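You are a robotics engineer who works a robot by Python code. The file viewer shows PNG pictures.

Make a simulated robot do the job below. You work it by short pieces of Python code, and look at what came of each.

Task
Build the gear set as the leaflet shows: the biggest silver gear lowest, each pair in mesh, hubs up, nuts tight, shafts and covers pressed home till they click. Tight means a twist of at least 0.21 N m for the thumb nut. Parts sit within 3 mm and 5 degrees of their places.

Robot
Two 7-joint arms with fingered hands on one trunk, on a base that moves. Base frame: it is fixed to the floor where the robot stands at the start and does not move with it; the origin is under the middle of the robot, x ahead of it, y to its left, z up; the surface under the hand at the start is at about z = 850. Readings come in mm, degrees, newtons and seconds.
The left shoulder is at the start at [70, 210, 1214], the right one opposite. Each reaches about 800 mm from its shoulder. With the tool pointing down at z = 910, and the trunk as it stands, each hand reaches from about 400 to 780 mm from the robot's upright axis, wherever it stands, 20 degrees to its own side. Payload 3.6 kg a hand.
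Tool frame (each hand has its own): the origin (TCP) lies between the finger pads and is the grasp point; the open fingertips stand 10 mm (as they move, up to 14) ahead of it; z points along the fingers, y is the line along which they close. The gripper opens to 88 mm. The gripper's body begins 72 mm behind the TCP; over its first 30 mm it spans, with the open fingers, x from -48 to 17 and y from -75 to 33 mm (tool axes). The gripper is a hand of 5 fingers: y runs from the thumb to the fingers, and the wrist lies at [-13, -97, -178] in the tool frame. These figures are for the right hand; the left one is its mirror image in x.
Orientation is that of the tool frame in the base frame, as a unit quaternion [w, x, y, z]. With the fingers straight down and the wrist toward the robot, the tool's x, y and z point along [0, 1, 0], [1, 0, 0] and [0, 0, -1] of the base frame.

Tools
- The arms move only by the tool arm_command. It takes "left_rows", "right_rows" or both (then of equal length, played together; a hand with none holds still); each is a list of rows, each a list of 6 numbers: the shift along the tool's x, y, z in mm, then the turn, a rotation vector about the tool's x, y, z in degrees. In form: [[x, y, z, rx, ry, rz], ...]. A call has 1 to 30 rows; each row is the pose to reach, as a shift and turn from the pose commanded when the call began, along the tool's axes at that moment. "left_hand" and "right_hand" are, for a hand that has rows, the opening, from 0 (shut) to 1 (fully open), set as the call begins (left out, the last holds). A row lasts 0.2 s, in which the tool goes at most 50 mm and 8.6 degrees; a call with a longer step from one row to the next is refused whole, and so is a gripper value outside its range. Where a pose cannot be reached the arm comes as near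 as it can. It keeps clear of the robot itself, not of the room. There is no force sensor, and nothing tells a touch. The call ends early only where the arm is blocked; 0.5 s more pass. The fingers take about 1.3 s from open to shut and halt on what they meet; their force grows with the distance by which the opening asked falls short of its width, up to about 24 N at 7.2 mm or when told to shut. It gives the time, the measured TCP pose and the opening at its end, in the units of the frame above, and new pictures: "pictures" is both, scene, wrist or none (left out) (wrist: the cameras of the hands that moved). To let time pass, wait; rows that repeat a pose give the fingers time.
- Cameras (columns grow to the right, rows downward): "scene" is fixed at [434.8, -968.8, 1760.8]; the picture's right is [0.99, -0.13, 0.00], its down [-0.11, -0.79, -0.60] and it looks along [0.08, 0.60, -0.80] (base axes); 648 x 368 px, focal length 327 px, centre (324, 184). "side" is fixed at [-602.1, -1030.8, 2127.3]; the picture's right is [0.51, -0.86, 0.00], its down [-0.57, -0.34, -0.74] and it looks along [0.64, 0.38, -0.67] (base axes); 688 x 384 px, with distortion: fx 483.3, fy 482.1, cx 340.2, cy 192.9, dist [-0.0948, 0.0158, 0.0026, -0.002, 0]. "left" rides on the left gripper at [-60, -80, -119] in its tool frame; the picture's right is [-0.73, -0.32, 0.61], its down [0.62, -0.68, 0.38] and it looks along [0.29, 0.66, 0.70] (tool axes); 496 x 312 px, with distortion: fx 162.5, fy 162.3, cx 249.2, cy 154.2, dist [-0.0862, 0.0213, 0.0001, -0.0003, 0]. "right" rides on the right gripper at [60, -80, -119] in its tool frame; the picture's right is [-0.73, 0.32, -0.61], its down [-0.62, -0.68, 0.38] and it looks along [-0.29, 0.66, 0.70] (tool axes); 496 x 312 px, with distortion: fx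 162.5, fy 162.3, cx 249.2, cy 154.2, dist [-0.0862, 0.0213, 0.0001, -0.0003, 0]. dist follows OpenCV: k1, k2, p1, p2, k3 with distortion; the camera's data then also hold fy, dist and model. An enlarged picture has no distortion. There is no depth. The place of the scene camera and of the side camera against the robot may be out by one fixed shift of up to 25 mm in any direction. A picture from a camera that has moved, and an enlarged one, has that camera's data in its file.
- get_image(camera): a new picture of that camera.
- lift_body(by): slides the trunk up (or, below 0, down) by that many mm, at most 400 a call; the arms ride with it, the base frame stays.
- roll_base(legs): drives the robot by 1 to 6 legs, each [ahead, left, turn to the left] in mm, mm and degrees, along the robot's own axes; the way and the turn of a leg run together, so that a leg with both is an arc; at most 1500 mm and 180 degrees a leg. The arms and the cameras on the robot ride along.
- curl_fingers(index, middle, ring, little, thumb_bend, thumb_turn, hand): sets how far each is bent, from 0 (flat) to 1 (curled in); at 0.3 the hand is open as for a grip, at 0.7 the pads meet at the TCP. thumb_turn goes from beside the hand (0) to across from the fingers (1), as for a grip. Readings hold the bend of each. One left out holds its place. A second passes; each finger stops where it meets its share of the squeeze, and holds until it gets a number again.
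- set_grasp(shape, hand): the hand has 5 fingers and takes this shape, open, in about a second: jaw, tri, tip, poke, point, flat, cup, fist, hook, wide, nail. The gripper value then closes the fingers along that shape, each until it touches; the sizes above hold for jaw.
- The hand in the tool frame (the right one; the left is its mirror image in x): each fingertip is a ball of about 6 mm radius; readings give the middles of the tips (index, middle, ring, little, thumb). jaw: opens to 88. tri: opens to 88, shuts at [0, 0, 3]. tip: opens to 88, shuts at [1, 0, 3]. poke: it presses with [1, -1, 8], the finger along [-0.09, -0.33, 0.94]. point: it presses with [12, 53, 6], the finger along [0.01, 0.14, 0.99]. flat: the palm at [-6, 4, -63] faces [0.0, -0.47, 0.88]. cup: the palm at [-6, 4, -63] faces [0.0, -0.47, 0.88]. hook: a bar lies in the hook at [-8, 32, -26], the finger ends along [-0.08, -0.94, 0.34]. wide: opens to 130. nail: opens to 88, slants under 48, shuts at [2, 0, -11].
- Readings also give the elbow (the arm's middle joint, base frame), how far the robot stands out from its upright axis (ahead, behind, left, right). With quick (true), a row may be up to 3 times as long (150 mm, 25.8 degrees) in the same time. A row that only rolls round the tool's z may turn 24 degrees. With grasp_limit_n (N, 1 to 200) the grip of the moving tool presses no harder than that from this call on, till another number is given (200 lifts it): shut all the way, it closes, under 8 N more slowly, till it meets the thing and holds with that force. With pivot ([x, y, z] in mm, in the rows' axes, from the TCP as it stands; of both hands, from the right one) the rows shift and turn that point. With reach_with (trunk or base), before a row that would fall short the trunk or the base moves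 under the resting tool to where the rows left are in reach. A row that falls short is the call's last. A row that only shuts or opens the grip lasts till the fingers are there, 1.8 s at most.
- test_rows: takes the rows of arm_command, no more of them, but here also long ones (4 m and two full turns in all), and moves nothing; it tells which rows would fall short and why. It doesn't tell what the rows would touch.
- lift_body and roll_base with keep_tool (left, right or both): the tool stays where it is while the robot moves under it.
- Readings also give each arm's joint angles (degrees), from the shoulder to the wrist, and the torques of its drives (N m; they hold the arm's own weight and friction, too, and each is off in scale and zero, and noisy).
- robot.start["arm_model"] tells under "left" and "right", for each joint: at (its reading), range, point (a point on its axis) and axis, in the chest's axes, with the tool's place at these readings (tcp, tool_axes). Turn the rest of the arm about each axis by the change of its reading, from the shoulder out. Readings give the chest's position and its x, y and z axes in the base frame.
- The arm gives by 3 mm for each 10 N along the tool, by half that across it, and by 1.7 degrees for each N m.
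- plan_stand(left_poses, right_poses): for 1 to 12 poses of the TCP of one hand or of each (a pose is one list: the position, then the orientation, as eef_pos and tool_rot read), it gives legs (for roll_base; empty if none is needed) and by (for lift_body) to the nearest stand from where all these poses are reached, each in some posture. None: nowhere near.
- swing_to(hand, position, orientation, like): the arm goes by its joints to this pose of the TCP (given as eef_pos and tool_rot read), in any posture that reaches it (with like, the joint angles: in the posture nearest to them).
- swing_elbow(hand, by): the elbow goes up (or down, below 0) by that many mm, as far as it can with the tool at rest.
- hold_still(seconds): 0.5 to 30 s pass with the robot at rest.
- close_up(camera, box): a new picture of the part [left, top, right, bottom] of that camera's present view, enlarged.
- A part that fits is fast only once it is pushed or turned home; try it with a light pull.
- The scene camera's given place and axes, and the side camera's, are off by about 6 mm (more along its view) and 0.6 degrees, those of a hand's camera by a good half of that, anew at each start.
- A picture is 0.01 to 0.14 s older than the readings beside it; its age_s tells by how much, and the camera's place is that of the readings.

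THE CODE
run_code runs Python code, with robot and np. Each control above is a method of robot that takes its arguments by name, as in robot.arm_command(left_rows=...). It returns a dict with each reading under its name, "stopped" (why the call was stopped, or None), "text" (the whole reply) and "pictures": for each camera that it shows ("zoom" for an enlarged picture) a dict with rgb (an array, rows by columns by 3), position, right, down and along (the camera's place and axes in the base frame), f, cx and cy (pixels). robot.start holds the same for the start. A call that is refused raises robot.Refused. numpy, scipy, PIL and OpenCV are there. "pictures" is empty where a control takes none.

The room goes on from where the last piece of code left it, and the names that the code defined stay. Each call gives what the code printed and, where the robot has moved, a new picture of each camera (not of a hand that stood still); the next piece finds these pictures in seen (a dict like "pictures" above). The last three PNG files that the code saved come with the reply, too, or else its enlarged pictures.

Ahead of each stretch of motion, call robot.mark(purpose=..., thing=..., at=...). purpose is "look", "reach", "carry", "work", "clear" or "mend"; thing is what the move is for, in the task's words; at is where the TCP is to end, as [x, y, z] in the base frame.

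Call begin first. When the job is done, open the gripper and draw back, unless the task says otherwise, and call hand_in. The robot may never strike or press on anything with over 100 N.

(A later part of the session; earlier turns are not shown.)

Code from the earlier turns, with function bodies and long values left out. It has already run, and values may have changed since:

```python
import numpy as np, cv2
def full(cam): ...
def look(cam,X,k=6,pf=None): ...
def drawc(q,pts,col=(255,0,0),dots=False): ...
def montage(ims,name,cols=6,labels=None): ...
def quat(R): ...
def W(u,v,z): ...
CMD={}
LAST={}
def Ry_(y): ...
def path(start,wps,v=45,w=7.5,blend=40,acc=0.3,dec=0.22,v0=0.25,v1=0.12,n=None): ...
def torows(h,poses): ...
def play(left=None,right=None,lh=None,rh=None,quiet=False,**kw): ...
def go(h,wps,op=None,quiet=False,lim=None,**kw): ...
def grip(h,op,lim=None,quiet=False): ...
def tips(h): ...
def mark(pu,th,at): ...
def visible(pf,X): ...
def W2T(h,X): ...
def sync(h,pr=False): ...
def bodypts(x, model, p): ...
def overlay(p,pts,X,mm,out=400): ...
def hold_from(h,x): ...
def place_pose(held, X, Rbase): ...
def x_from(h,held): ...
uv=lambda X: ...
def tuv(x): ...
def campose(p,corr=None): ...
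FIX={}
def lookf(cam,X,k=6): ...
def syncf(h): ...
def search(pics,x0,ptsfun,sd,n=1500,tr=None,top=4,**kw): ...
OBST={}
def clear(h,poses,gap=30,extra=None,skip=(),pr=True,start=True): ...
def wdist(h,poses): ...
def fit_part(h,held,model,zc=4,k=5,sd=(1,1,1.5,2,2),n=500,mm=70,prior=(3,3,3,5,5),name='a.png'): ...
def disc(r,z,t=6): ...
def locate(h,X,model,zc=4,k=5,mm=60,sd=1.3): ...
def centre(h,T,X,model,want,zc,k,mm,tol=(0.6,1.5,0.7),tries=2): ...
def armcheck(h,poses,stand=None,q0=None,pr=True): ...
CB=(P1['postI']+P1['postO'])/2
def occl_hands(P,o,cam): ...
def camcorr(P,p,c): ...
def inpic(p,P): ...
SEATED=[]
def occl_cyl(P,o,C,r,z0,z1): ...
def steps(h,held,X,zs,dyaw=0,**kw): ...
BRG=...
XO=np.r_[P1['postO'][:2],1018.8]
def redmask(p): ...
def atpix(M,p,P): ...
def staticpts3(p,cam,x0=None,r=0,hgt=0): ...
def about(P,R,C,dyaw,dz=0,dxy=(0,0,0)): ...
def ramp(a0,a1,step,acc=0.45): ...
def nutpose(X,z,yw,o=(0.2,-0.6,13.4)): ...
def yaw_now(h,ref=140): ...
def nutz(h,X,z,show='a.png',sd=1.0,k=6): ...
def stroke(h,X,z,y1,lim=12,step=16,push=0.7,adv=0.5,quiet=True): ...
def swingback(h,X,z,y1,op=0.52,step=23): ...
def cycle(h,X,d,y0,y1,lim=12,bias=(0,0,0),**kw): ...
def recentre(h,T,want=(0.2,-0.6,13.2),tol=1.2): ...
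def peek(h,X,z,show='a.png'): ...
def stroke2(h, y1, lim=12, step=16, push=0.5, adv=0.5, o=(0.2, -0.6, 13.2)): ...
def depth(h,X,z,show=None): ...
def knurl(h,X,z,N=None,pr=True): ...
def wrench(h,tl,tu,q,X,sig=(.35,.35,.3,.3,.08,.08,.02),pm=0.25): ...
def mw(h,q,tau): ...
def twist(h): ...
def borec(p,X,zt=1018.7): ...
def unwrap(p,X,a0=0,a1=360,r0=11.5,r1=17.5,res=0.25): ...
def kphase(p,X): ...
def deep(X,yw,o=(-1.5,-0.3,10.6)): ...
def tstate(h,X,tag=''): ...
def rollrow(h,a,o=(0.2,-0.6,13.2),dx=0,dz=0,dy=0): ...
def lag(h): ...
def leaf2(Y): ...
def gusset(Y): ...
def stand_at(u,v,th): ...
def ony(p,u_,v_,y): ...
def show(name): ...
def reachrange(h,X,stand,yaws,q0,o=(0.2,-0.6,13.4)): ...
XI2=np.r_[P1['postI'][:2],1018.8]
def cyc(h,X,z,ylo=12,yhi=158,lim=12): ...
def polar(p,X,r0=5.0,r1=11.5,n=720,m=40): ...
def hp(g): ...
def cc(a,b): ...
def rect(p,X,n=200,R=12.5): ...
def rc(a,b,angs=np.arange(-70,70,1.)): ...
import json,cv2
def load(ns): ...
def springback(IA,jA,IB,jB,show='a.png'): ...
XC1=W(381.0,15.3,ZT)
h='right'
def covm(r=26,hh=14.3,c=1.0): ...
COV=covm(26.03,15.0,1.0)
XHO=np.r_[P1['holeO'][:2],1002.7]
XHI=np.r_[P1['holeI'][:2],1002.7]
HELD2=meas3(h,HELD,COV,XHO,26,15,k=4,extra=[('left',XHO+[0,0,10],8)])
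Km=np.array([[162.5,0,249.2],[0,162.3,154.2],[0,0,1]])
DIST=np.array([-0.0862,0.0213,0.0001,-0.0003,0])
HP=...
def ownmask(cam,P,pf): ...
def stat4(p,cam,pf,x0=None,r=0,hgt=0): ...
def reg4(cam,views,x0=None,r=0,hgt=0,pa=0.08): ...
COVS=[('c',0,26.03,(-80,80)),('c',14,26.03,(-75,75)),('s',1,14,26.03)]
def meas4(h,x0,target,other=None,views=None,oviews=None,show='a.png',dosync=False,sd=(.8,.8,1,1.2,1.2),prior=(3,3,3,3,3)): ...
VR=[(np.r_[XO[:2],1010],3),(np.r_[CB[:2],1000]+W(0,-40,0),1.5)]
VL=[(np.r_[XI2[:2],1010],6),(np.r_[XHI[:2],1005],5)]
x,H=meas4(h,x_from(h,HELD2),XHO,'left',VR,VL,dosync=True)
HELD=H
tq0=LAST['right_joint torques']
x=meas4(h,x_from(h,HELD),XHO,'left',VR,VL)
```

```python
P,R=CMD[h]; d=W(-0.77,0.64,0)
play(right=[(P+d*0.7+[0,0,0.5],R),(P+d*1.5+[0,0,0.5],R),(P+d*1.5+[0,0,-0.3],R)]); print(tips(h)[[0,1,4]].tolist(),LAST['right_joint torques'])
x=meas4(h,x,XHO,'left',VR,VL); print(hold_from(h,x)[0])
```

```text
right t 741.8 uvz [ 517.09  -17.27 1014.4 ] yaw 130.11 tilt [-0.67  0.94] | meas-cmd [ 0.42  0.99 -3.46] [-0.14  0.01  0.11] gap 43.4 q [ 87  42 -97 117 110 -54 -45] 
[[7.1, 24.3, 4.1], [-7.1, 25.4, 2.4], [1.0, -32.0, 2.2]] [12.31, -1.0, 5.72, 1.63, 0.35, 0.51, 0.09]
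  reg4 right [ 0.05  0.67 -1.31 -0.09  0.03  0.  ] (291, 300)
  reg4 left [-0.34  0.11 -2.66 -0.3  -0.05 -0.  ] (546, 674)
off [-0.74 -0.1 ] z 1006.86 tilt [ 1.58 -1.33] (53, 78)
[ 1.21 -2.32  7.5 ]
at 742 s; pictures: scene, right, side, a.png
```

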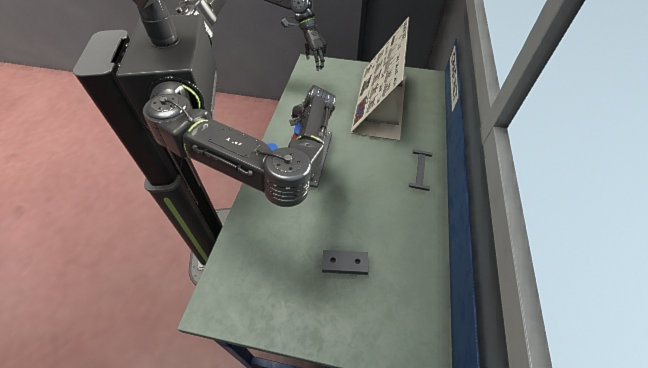

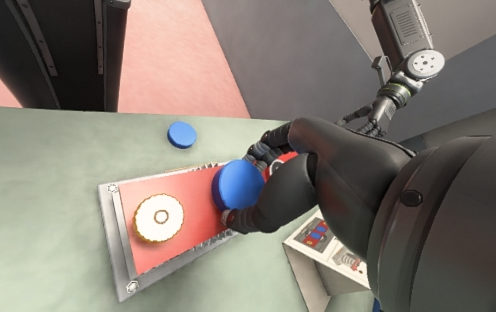

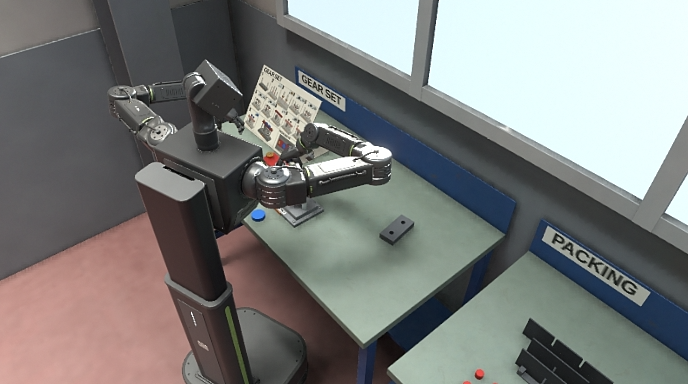

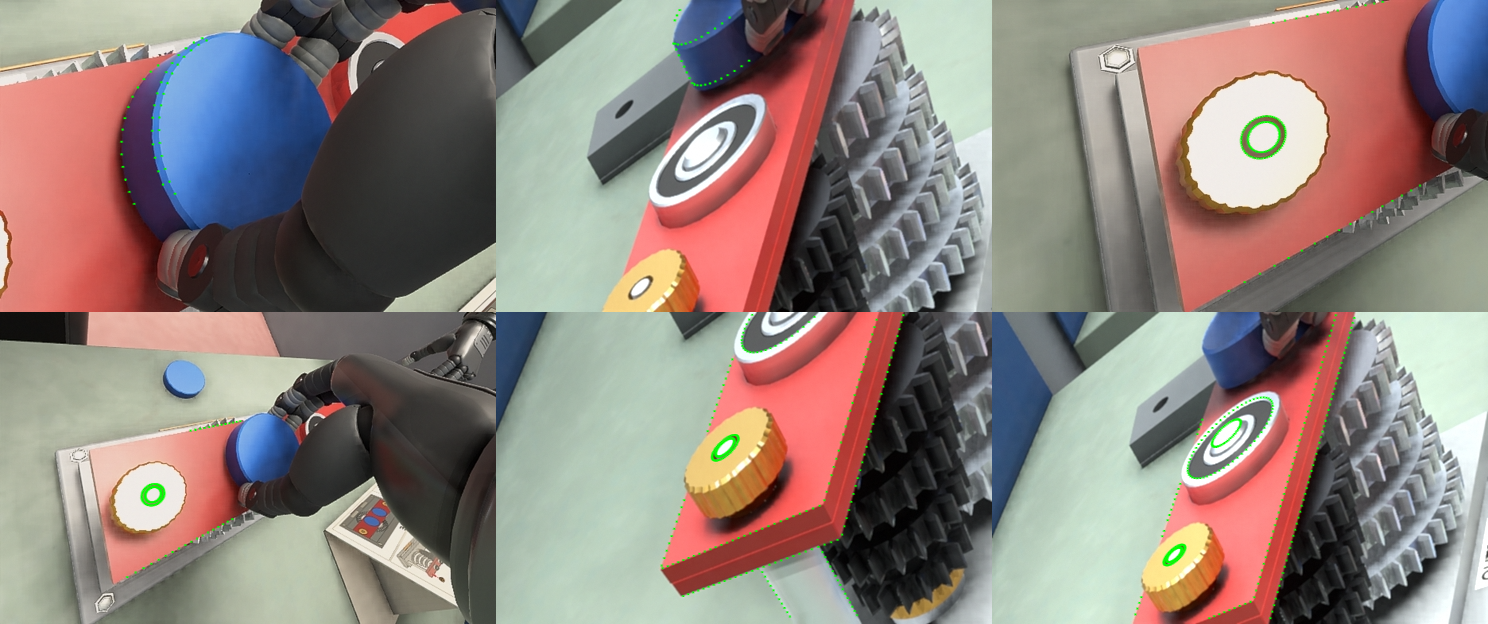

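```python
sync(h); P,R=CMD[h]; R2=Ry_(130); top=np.r_[XHO[:2],1036.0]-R2@np.array([0,-0.3,0])
mark('work','press the blue cover home',np.r_[XHO[:2],1027])
grip(h,0.68,quiet=True); print(tips(h)[[0,1,4]].tolist())
pl=path(CMD[h],[(P+[0,0,12],R),(top,R2)],v=10,blend=5); play(right=pl); 
x=meas4(h,x,XHO,'left',VR,VL)
```

```text
[[7.2, 35.4, 4.3], [-7.4, 36.2, 2.8], [-0.1, -36.7, 2.3]]
right t 744.9 uvz [ 519.27  -20.74 1036.3 ] yaw 130.00 tilt [0.2  0.11] | meas-cmd [ 1.15 -1.37  0.3 ] [ 0.11 -0.2  -0.  ] gap 59.1 q [ 90  43 -96 118 112 -56 -44] 
  reg4 right [ 0.64  0.29 -0.01 -0.12  0.03 -0.04] (317, 326)
  reg4 left [-0.29  0.15 -2.78 -0.33 -0.05 -0.01] (556, 676)
off [-0.7   0.77] z 1003.99 tilt [0.15 0.02] (100, 106)
at 745 s; pictures: scene, right, side, a.png
```

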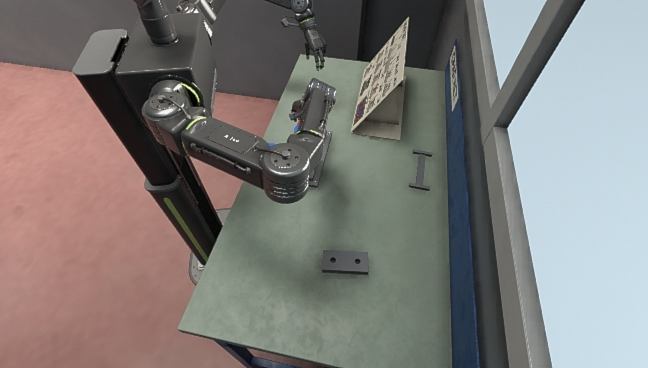

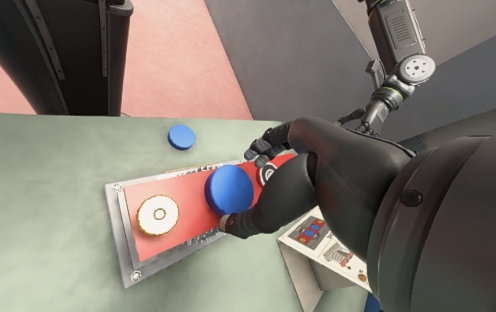

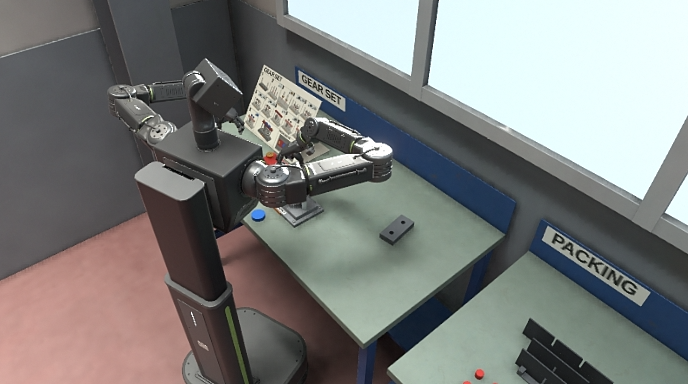

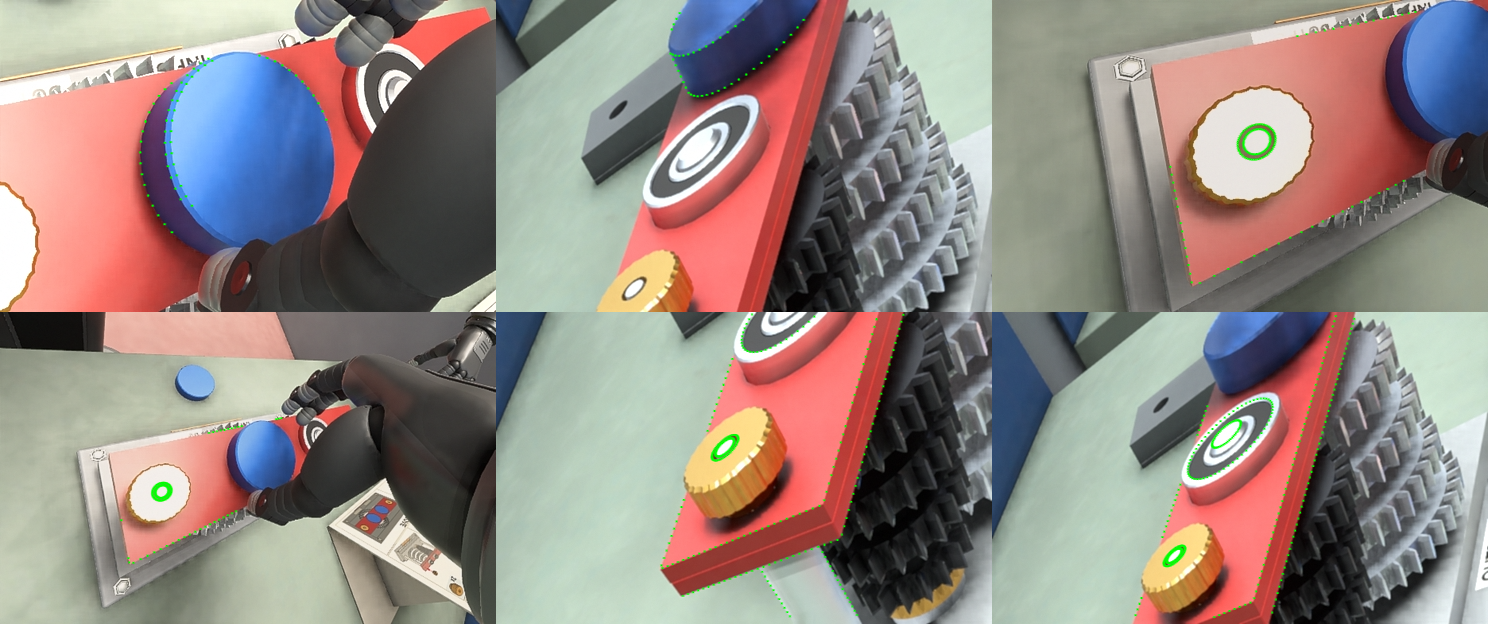

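```python
refL=look('left',XHO+[0,0,5],7); syncf(h)
grip(h,0,lim=200,quiet=True); print(tips(h)[[0,1,4]].tolist()); tu=np.array(LAST['right_joint torques'])
R2=CMD[h][1]; pz=lambda z:(np.r_[XHO[:2],z]+W(-0.3,0.3,0)-R2@np.array([0,-0.3,0]),R2)
play(right=[pz(z) for z in(1034,1030.5,1027.5,1024.5,1021.5,1019,1018)]); print(tips(h)[[0,1,4]].tolist()); lag(h)
wrench(h,LAST['right_joint torques'],tu,LAST['right_joint angles'],np.r_[XHO[:2],1018])
pL=look('left',XHO+[0,0,5],7); montage([refL['rgb'],pL['rgb'],look(h,XHO+[0,0,12],4)['rgb']],'a.png',3)
```

```text
[[6.9, 1.3, 2.6], [-8.3, 2.5, 3.4], [0.2, -4.4, 2.4]]
right t 749.4 uvz [ 516.15  -19.41 1024.7 ] yaw 130.00 tilt [0.2  0.11] | meas-cmd [-1.67 -0.34  6.7 ] [ 0.21  0.04 -0.04] gap 0.0 q [ 88  42 -96 117 110 -55 -44] 
[[6.5, -2.6, 1.4], [-7.8, -0.6, 1.8], [0.2, 0.8, 0.0]]
    meas-cmd [ 1.5  0.8 -6.7] [-0.19 -0.11  0.04]
F [  2.09  -2.86 -15.93] M [0.06 0.11 0.02] sd Mz 0.106 resid [ 0.41 -0.05 -0.31  0.11 -0.01  0.01  0.  ] J7 [-0.04 -0.    0.01 -0.21  0.56 -0.8 ]
at 749 s; pictures: scene, right, side, a.png
```

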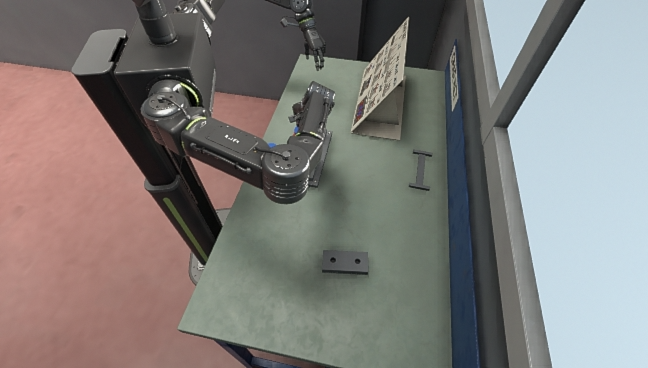

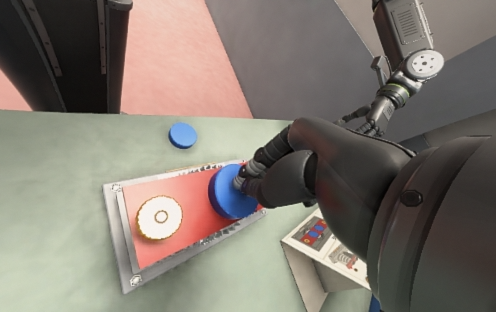

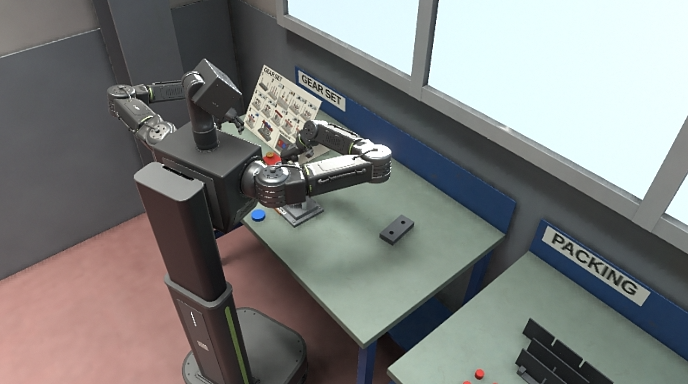

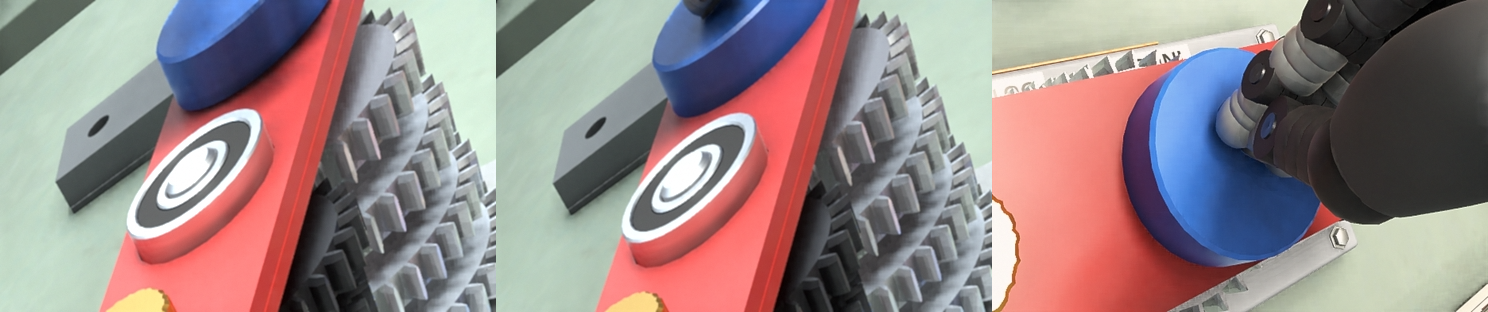

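```python
x=meas4(h,x,XHO,'left',VR,VL)
```

```text
reg4 right [ 0.19  0.09 -1.01  0.08  0.26  0.07] (311, 319)
  reg4 left [-0.41 -1.32 -2.79 -0.28  0.01  0.02] (549, 677)
off [-0.53  0.83] z 1002.87 tilt [ 0.44 -0.17] (91, 107)
at 749 s; pictures: a.png
```

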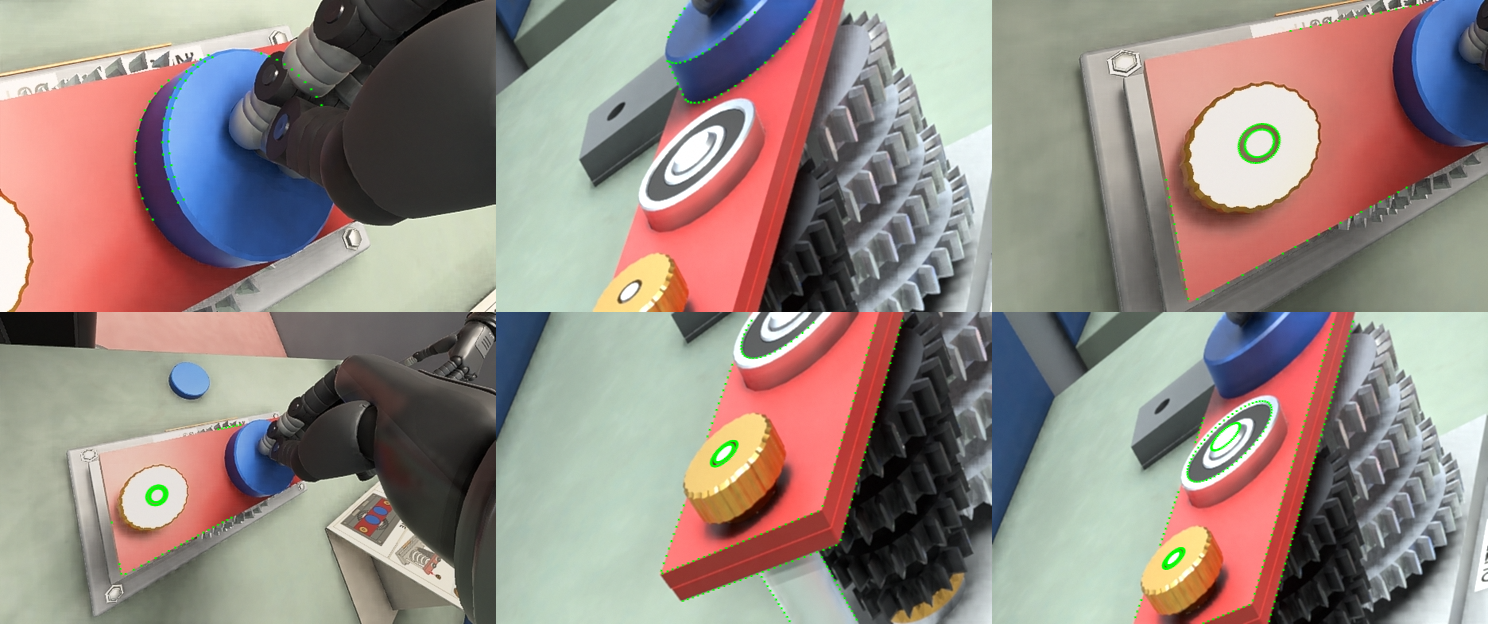

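```python
play(right=[pz(z) for z in(1015.5,1013.5)]); lag(h); print(tips(h)[[0,1,4]].tolist())
wrench(h,LAST['right_joint torques'],tu,LAST['right_joint angles'],np.r_[XHO[:2],1018]); x=meas4(h,x,XHO,'left',VR,VL,show=None)
play(right=[pz(z) for z in(1017,1023,1029,1032)],quiet=True); grip(h,0.72); print(tips(h)[[0,1,4]].tolist())
x=meas4(h,x,XHO,'left',VR,VL); syncf(h); print(W2T(h,x[:3]))
```

```text
right t 750.3 uvz [ 515.62  -19.7  1023.6 ] yaw 130.00 tilt [0.34 0.33] | meas-cmd [-2.2  -0.63 10.1 ] [ 0.43 -0.1  -0.04] gap 0.0 q [ 88  42 -96 117 110 -54 -44] 
    meas-cmd [  2.1   0.9 -10.1] [-0.26 -0.35  0.04]
[[6.5, -2.6, 1.4], [-8.1, -0.9, 1.9], [-0.3, 0.1, -0.1]]
F [  1.3   -1.66 -29.36] M [-0.16 -0.12 -0.07] sd Mz 0.107 resid [ 0.37  0.08 -0.4  -0.1   0.04  0.02 -0.  ] J7 [-0.04 -0.    0.01 -0.21  0.57 -0.8 ]
  reg4 right [-0.03  0.66 -0.12 -0.06  0.21  0.03] (315, 327)
  reg4 left [-0.41 -1.36 -2.72 -0.29  0.01  0.03] (547, 677)
off [-0.47  0.83] z 1002.80 tilt [ 0.35 -0.17] (88, 108)
right t 752.7 uvz [ 516.28  -21.59 1032.9 ] yaw 130.00 tilt [0.2  0.11] | meas-cmd [-1.54 -2.52  0.9 ] [ 0.21  0.04 -0.04] gap 63.3 q [ 89  43 -96 118 110 -56 -44] 
[[7.5, 37.8, 2.5], [-8.4, 37.2, 4.7], [0.1, -37.5, 3.4]]
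  reg4 right [ 1.05 -1.98 -0.57 -0.04  0.03 -0.01] (293, 300)
  reg4 left [-1.07 -0.84 -3.22 -0.35 -0.02  0.03] (525, 652)
off [-0.63  0.8 ] z 1002.79 tilt [ 0.39 -0.2 ] (104, 110)
[-1.43  0.54 30.25]
at 753 s; pictures: scene, right, side, a.png
```

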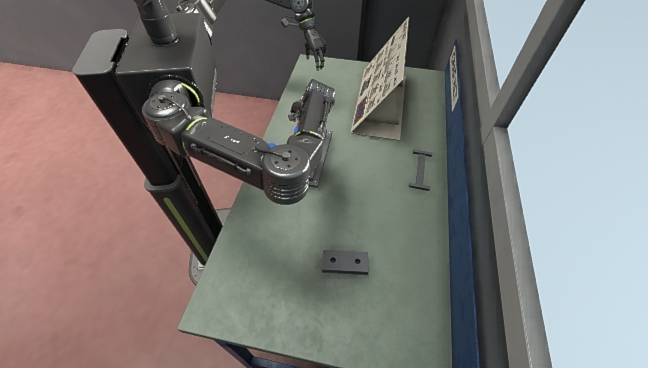

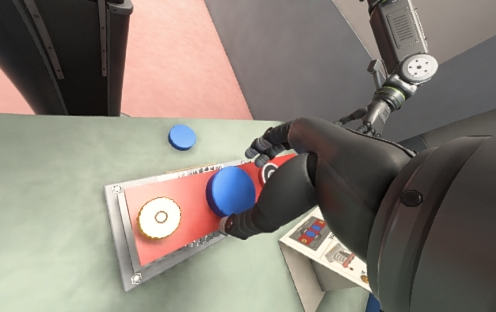

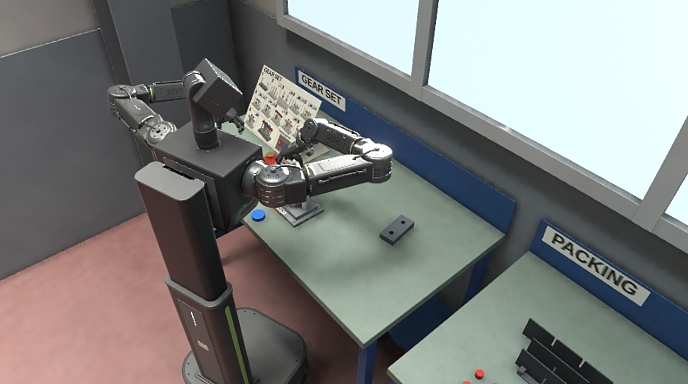

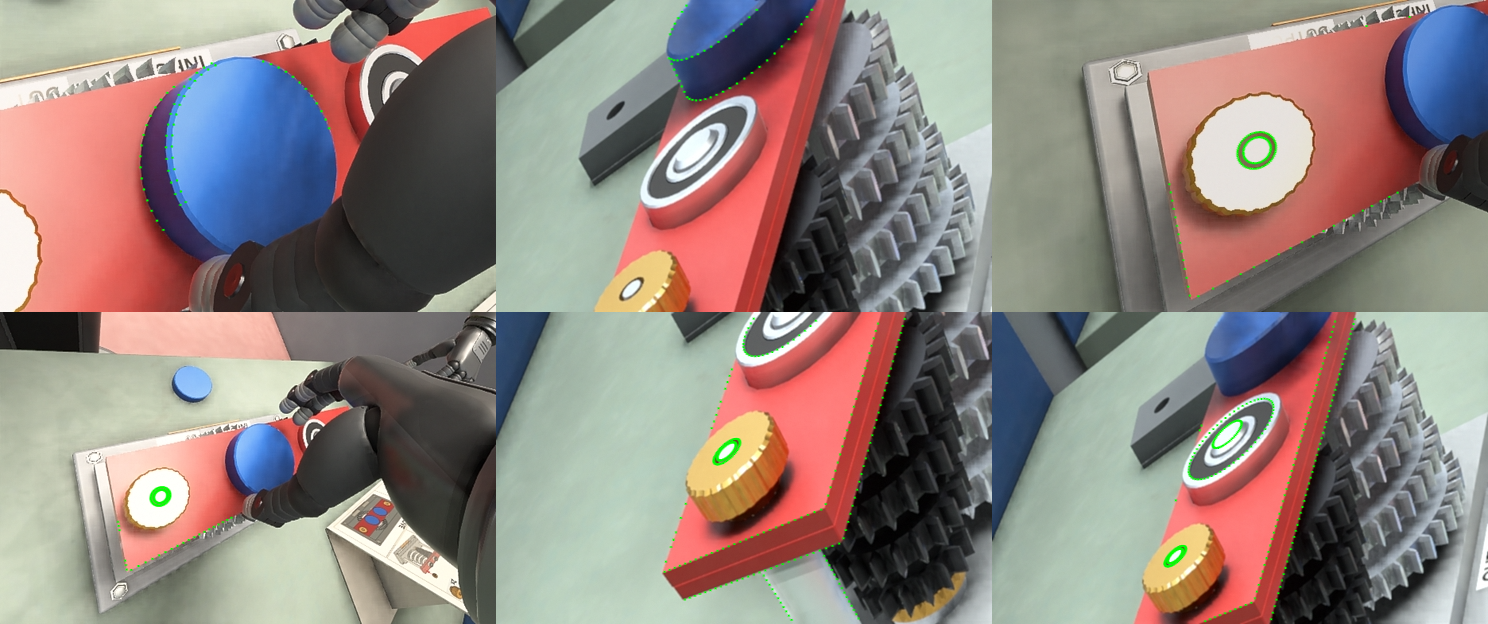

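```python
xO=x.copy(); R2=CMD[h][1]; G=x[:3]-R2@np.array([0,-0.8,12.8]); mark('work','check the blue cover with a light pull',G)
go(h,[(G,R2)],v=8,quiet=True); print(W2T(h,x[:3])); grip(h,0,lim=8,quiet=True); print(LAST['right_finger_gap'],tips(h)[[0,1,4]].tolist()); tu=np.array(LAST['right_joint torques'])
play(right=[(G+[0,0,z],R2) for z in(1,2.5,3.5)]); print(tips(h)[[0,1,4]].tolist())
wrench(h,LAST['right_joint torques'],tu,LAST['right_joint angles'],np.r_[XHO[:2],1010]); x=meas4(h,x,XHO,'left',VR,VL)
```

```text
[ 0.53 -0.28 12.01]
45.0 [[7.6, 26.8, 3.8], [-8.5, 27.2, 2.8], [0.4, -31.5, 3.8]]
right t 756.8 uvz [ 517.12  -19.17 1014.3 ] yaw 130.00 tilt [0.2  0.11] | meas-cmd [ 0.   -0.96 -4.79] [ 0.02  0.01 -0.07] gap 44.8 q [ 88  42 -98 117 109 -54 -45] 
[[6.6, 27.4, 3.1], [-7.6, 27.5, 3.7], [0.4, -31.5, 3.8]]
F [ 0.27 -1.92  7.52] M [ 0.35 -0.16 -0.18] sd Mz 0.107 resid [-0.07 -0.44  0.19 -0.25 -0.01 -0.04  0.  ] J7 [-0.03 -0.    0.01 -0.21  0.56 -0.8 ]
  reg4 right [ 1.09  0.57 -0.24 -0.05  0.13 -0.05] (312, 324)
  reg4 left [-1.07 -0.87 -3.2  -0.35 -0.01  0.04] (527, 652)
off [-0.51  0.75] z 1002.80 tilt [ 0.49 -0.2 ] (73, 82)
at 757 s; pictures: scene, right, side, a.png
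```

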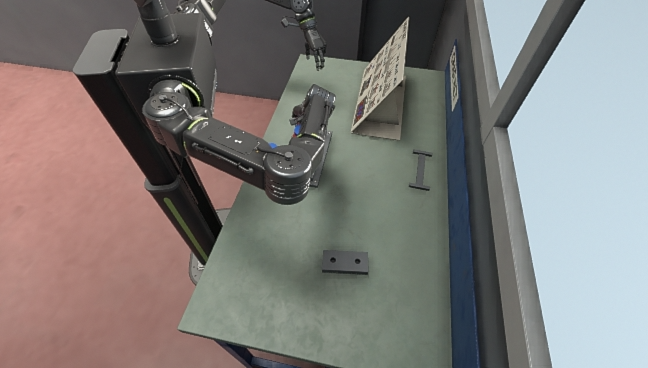

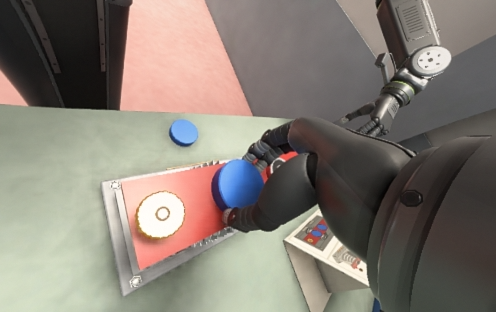

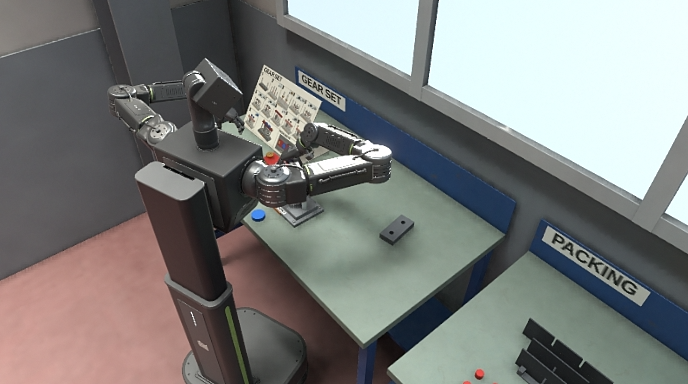

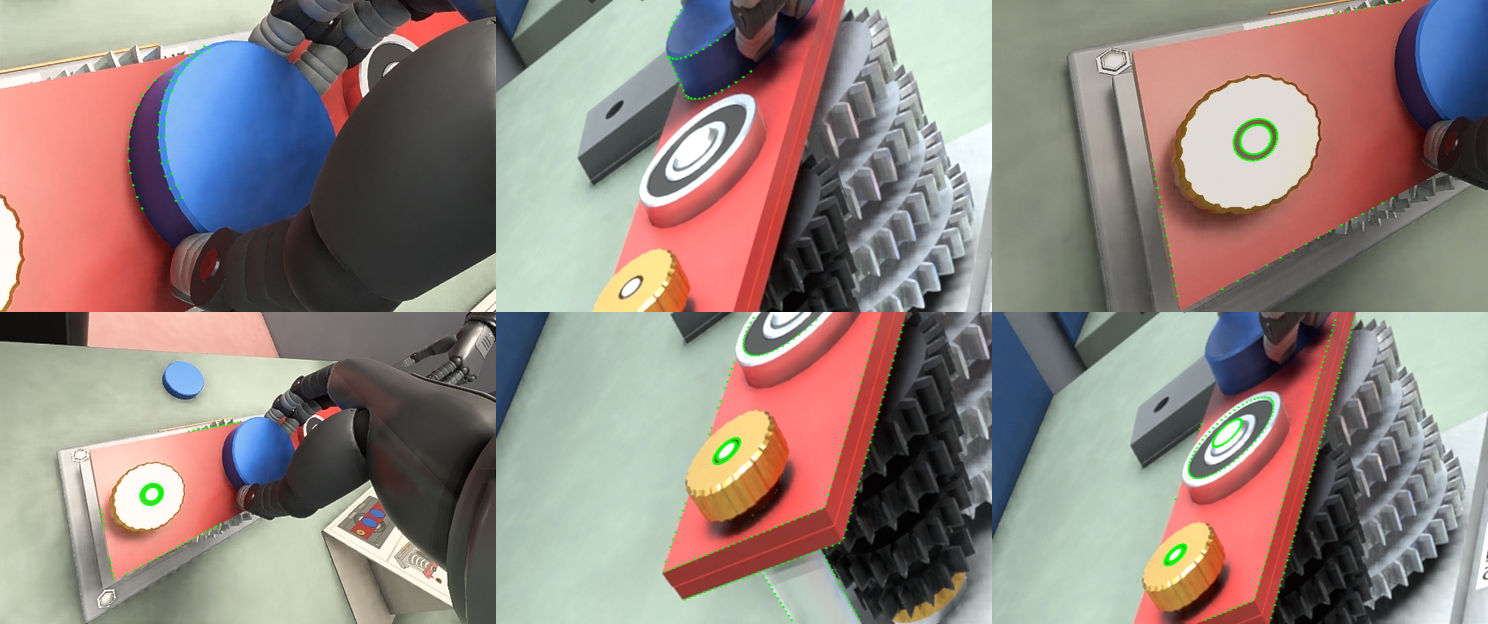

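```python
SEATED.append((np.r_[XHO[:2],1002.7],26,1002.7,1017.7,None)); OBST['covO']=('cyl',XHO.copy(),26,1018)
sync('left'); P,R=CMD['right']; PL,RL=CMD['left']
plr=path(CMD['right'],[(P+[0,0,32],R),(W(620,-110,1050),Ry_(105))],v=32,blend=[18],acc=0.22,v0=0.12)
Rp=Ry_(-85); G=XC1-Rp@np.array([0,-0.8,12.3])
pll=path(CMD['left'],[(G+W(0,45,95),Rp),(G+[0,0,14],Rp)],v=42,blend=[40],acc=0.25,v0=0.2)
print(len(plr),len(pll),wdist('left',pll),wdist('right',plr))
clear('right',plr,63,skip=('table','covO','brgO','shO','bridge')); clear('right',plr[3:],63,skip=('table',),start=False); armcheck('right',plr)
clear('left',pll+[(G,Rp)],67,skip=('table',)); armcheck('left',pll)
n=max(len(plr),len(pll)); pad=lambda p:p+[p[-1]]*(n-len(p))
print(robot.test_rows(left_rows=torows('left',pad(pll)),right_rows=torows('right',pad(plr)))['text'][:200])
```

```text
10 14 (268, 397) (359, 376)
clear: [('brgI', (13.7, 0, [-8, 38, 3])), ('shI', (24.1, 0, [-8, 38, 3])), ('nutO', (27.1, 0, [0, -39, -7])), ('g4s', (32.9, 0, [7, 38, 3])), ('g4b', (33.2, 0, [-8, 38, 3]))]
clear: [('covO', (23.3, 0, [7, 38, 3])), ('shO', (28.3, 0, [7, 38, 3])), ('brgO', (30.3, 0, [7, 38, 3])), ('bridge', (38.5, 0, [7, 38, 3])), ('nutO', (39.8, 0, [0, -38, 2]))]
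right ik err 0.0 margin 22 arm clear (142, 'nutO', 0) q [ 84.  61. -87. 114. 110. -59. -40.] elbow [ 537. -467. 1233.] reach 376
clear: [('bridge', (32.7, 6, [38, 22, -42])), ('g1s', (38.2, 14, [38, 22, -42])), ('flange', (41.8, 14, [38, 22, -42])), ('g2s', (42.5, 14, [39, 18, -75])), ('plate', (44.1, 14, [38, 22, -42]))]
left ik err 0.0 margin 6 arm clear (69, 'bridge', 13) q [ 48.  48. -89. 131.  64. -52. -25.] elbow [ 244.  366. 1094.] reach 301
every row is in reach
left fingertips at the last pose, as now bent (base frame): [[347.0, -151.0, 874.0], [361.0, -155.0, 875.0], [386.0, -113.0, 925.0], [395.0, -114.0, 930.0], [375.0, -73.0, 876.0]
at 757 s; pictures: scene, side
```

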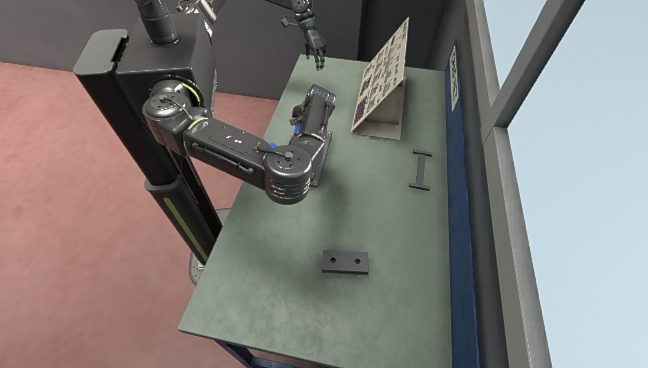

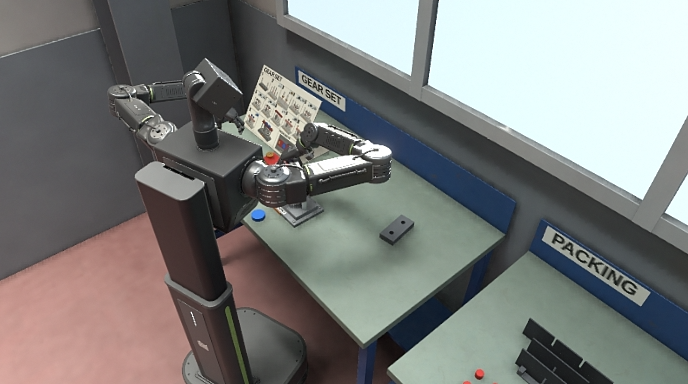

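```python
mark('clear','blue cover',plr[-1][0]); grip('right',0.72,quiet=True); print(tips('right')[[0,1,4]].tolist())
mark('reach','second blue cover',G); play(left=pll,right=plr,lh=0.76); sync('left',1); sync('right')
h='left'; T=locate(h,XC1,COV,zc=8,k=4,mm=85); print(tips(h)[[0,1,4]].tolist())
```

```text
[[7.4, 36.7, 2.4], [-8.1, 37.0, 3.1], [-0.5, -38.6, 2.8]]
left t 762.6 uvz [382.04  15.13 878.  ] yaw -85.10 tilt [0.06 0.25] | meas-cmd [0.97 0.63 0.  ] [ 0.25 -0.06 -0.1 ] gap 68.1 q [  78   42 -122  131   61  -31  -10] 
right t 762.6 uvz [ 619.61 -110.93 1048.6 ] yaw 105.13 tilt [0.11 0.03] | meas-cmd [-0.39 -0.93 -1.4 ] [ 0.03 -0.11  0.13] gap 64.7 q [ 91  61 -95 114 112 -56 -41] 
  read-cam [-0.04 -1.27  2.01] [ 0.03 -0.02  0.01]
part d [ 0.69 -0.03 -2.15] (72, 84) in tool [-0.52  1.19 26.44]
[[-6.4, 38.4, 4.7], [6.5, 39.4, 3.4], [0.2, -40.0, 3.6]]
at 763 s; pictures: scene, right, left, side, a.png
```

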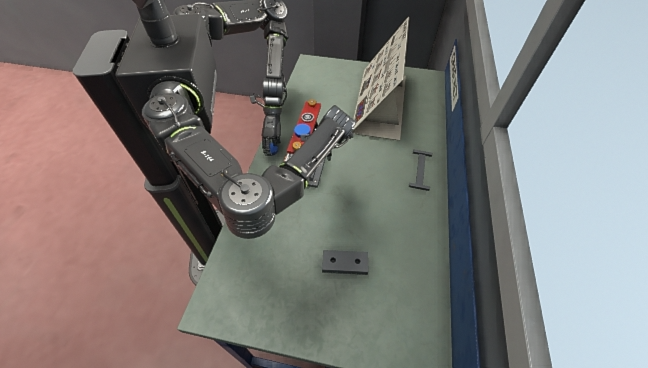

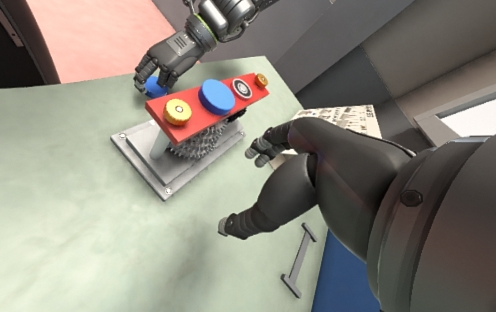

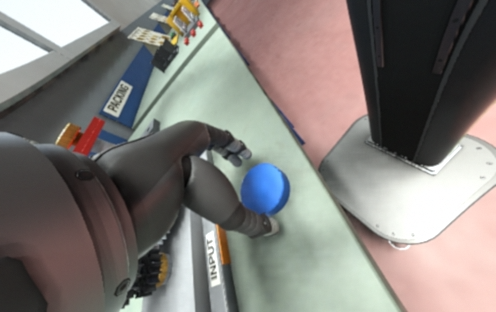

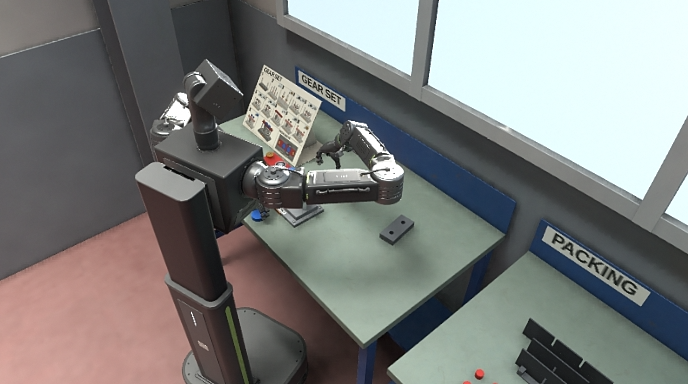

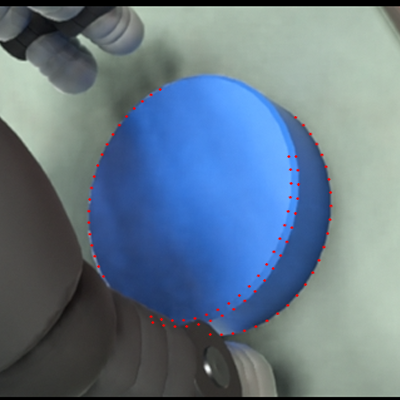

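```python
COVR=COV; COVL=[('c',15,25.03,(-40,80)),('c',14,26.03,(-40,80)),('c',15,25.03,(115,235)),('c',0,26.03,(-70,70))]
T=locate(h,XC1,COVL,zc=8,k=4,mm=85)
T=centre(h,T,XC1,COVL,(0.0,-0.8,12.3),zc=8,k=4,mm=85,tol=(0.9,1.6,1.1),tries=1)
assert abs(T[0])<1.3 and abs(T[1]+0.8)<2.5 and 10.5<T[2]<13.8
grip(h,0,lim=10,quiet=True); print(LAST['left_finger_gap'],tips(h)[[0,1,4]].tolist())
HELD=fit_part(h,(T,np.array([0,0.0,-1.])),COVL,zc=8,k=4,mm=90)
```

```text
part d [ 0.64 -0.07 -2.14] (76, 84) in tool [-0.57  1.22 26.42]
part d [ 0.41 -1.33 -0.56] (70, 84) in tool [-0.45 -1.38 13.16]
48.5 [[-7.0, 25.8, 3.7], [7.4, 27.7, 4.9], [0.4, -35.8, 3.2]]
held [ 0.68 -3.16 13.66] [ 0.39 -1.01] (70, 84) at [381.7   15.47 850.86] tilt [0.23 0.8 ]
at 766 s; pictures: scene, left, side, a.png
```

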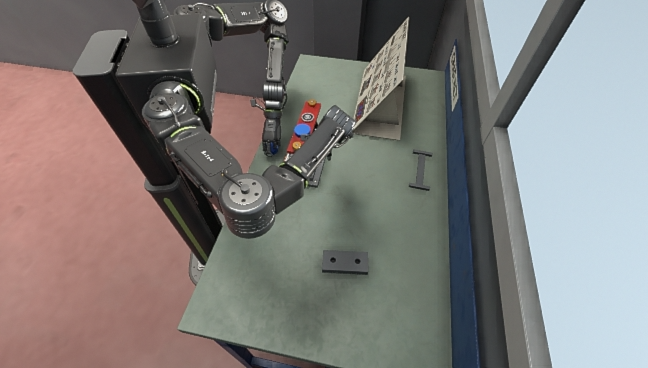

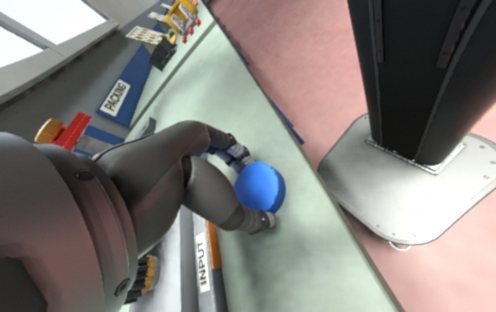

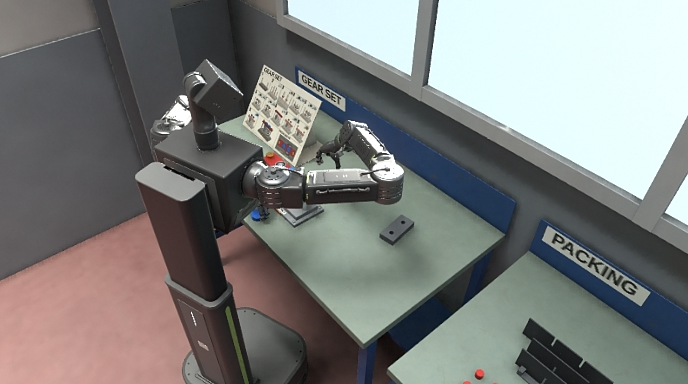

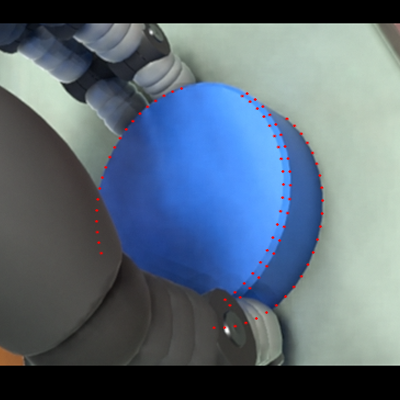

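```python
VR2=[(np.r_[XO[:2],1008],6),(np.r_[CB[:2],1000],3),(np.r_[XI2[:2],1005],6)]
ims=reg4('right',VR2)
p=lookf('right',XHI+[0,0,6],6); f2=lambda x,p: bodypts(np.r_[x,996.7,0,0],BRG[:4],p); xb,q=search([p],XHI[:2],f2,[.6,.6],n=100,prior=[3,3]); print('bearing I off',uv(np.r_[xb-XHI[:2],0]),q)
p2=lookf('right',XHO+[0,0,8],6); M=[('c',15,25.03,(-180,180)),('c',14,26.03,(-70,70)),('c',0,26.03,(-70,70))]; f3=lambda x,p: bodypts(np.r_[x,1002.75,0,0],M,p); xc,q=search([p2],XHO[:2],f3,[.6,.6],n=100,prior=[3,3]); print('cover O off',uv(np.r_[xc-XHO[:2],0]),q)
montage([drawc(dict(p,rgb=p['rgb'].copy()),f2(xb,p)[0],(0,255,0),dots=0.45),drawc(dict(p2,rgb=p2['rgb'].copy()),f3(xc,p2)[0],(0,255,0),dots=0.45)]+ims,'a.png',3)
HELD=(np.array([0.4,-3.3,13.2]),np.array([0,0,-1.])); sync(h); P,R=CMD[h]; c=place_pose(HELD,np.r_[XHI[:2],1018.5],Ry_(-50))
w=[(P+[0,0,45],R),(W(412,35,1000),Ry_(-92)),(W(455,45,1058),Ry_(-85)),(c[0]+W(-6,0,26),c[1]),(c[0]+[0,0,9],c[1]),c]
pl=[(P+[0,0,z],R) for z in(1,4)]; pl+=path(pl[-1],w,v=42,blend=[20,35,30,15,5],acc=0.2,v0=0.15,dec=0.2,v1=0.08)
print(len(pl),wdist(h,pl)); o=clear(h,pl[:-3],50,extra=disc(26,13),skip=('table',)); armcheck(h,pl); tt=robot.test_rows(left_rows=torows(h,pl))['text']; print(tt[:200])
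```

```text
reg4 right [ 0.89  0.68 -0.47 -0.12 -0.13 -0.16] (938, 1186)
bearing I off [0.21 0.08 0.  ] (156, 240)
cover O off [-0.64  2.    0.  ] (87, 108)
17 (279, 318)
clear: [('shI', (24.5, 13, 'held')), ('brgI', (26.5, 13, 'held')), ('covO', (27.3, 13, 'held')), ('bridge', (30.2, 8, 'held')), ('brgO', (35.9, 13, 'held'))]
left ik err 0.0 margin 8 arm clear (63, 'bridge', 0) q [ 84.  45. -91. 127.  74. -53.  16.] elbow [ 310.  376. 1219.] reach 319
every row is in reach
left fingertips at the last pose, as now bent (base frame): [[508.0, -155.0, 1028.0], [521.0, -152.0, 1028.0], [522.0, -115.0, 1079.0], [531.0, -111.0, 1084.0], [493.0, -95.0, 10
at 766 s; pictures: scene, side, a.png
```

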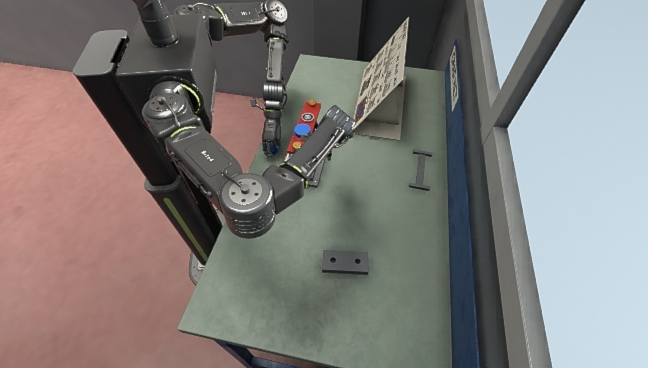

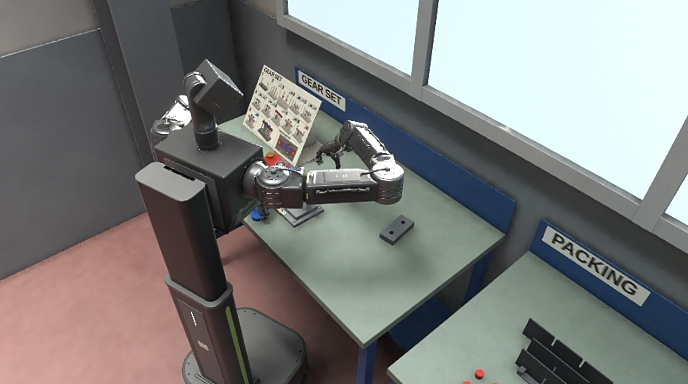

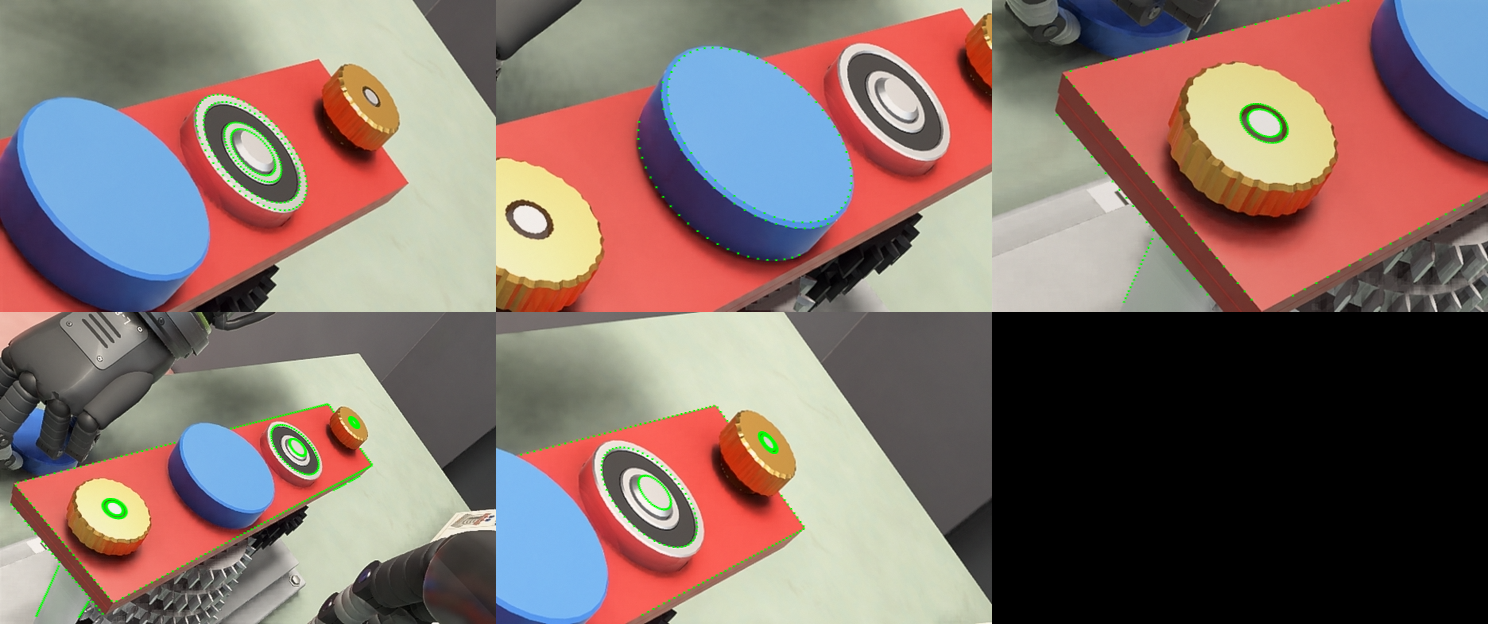

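```python
ims=reg4('scene',[(np.r_[CB[:2],1003],6)])
ps=lookf('scene',XHO+[0,0,8],6); f4=lambda x,p: bodypts(x,M,p)
x,q=search([p2,ps],np.r_[XHO[:2],1003,0,0],f4,[.6,.6,.6,.5,.5],n=300,prior=[3,3,3,3,3]); print('two views',uv(x[:3]-XHO),tuv(x),q)
x1,q=search([p2],np.r_[XHO[:2],1003,0,0],f4,[.6,.6,.6,.5,.5],n=300,prior=[3,3,3,3,3]); print('right only',uv(x1[:3]-XHO),tuv(x1),q)
print(uv(campose(p2)[0]),uv(campose(ps)[0]))
montage([overlay(p2,f4(x,p2)[0],XHO+[0,0,7],70,600),overlay(ps,f4(x,ps)[0],XHO+[0,0,7],70,600)]+ims,'a.png',2)
```

```text
reg4 scene [-0.38 -4.64 -6.51 -0.29  0.07 -0.2 ] (420, 557)
two views [-0.1   0.68  1.36] [-0.08 -0.01] (147, 216)
right only [-0.03  0.41  1.54] [-0.09  0.15] (91, 108)
[ 583.96 -199.44 1166.27] [ 739.99 -762.97 1757.  ]
at 766 s; pictures: a.png
```

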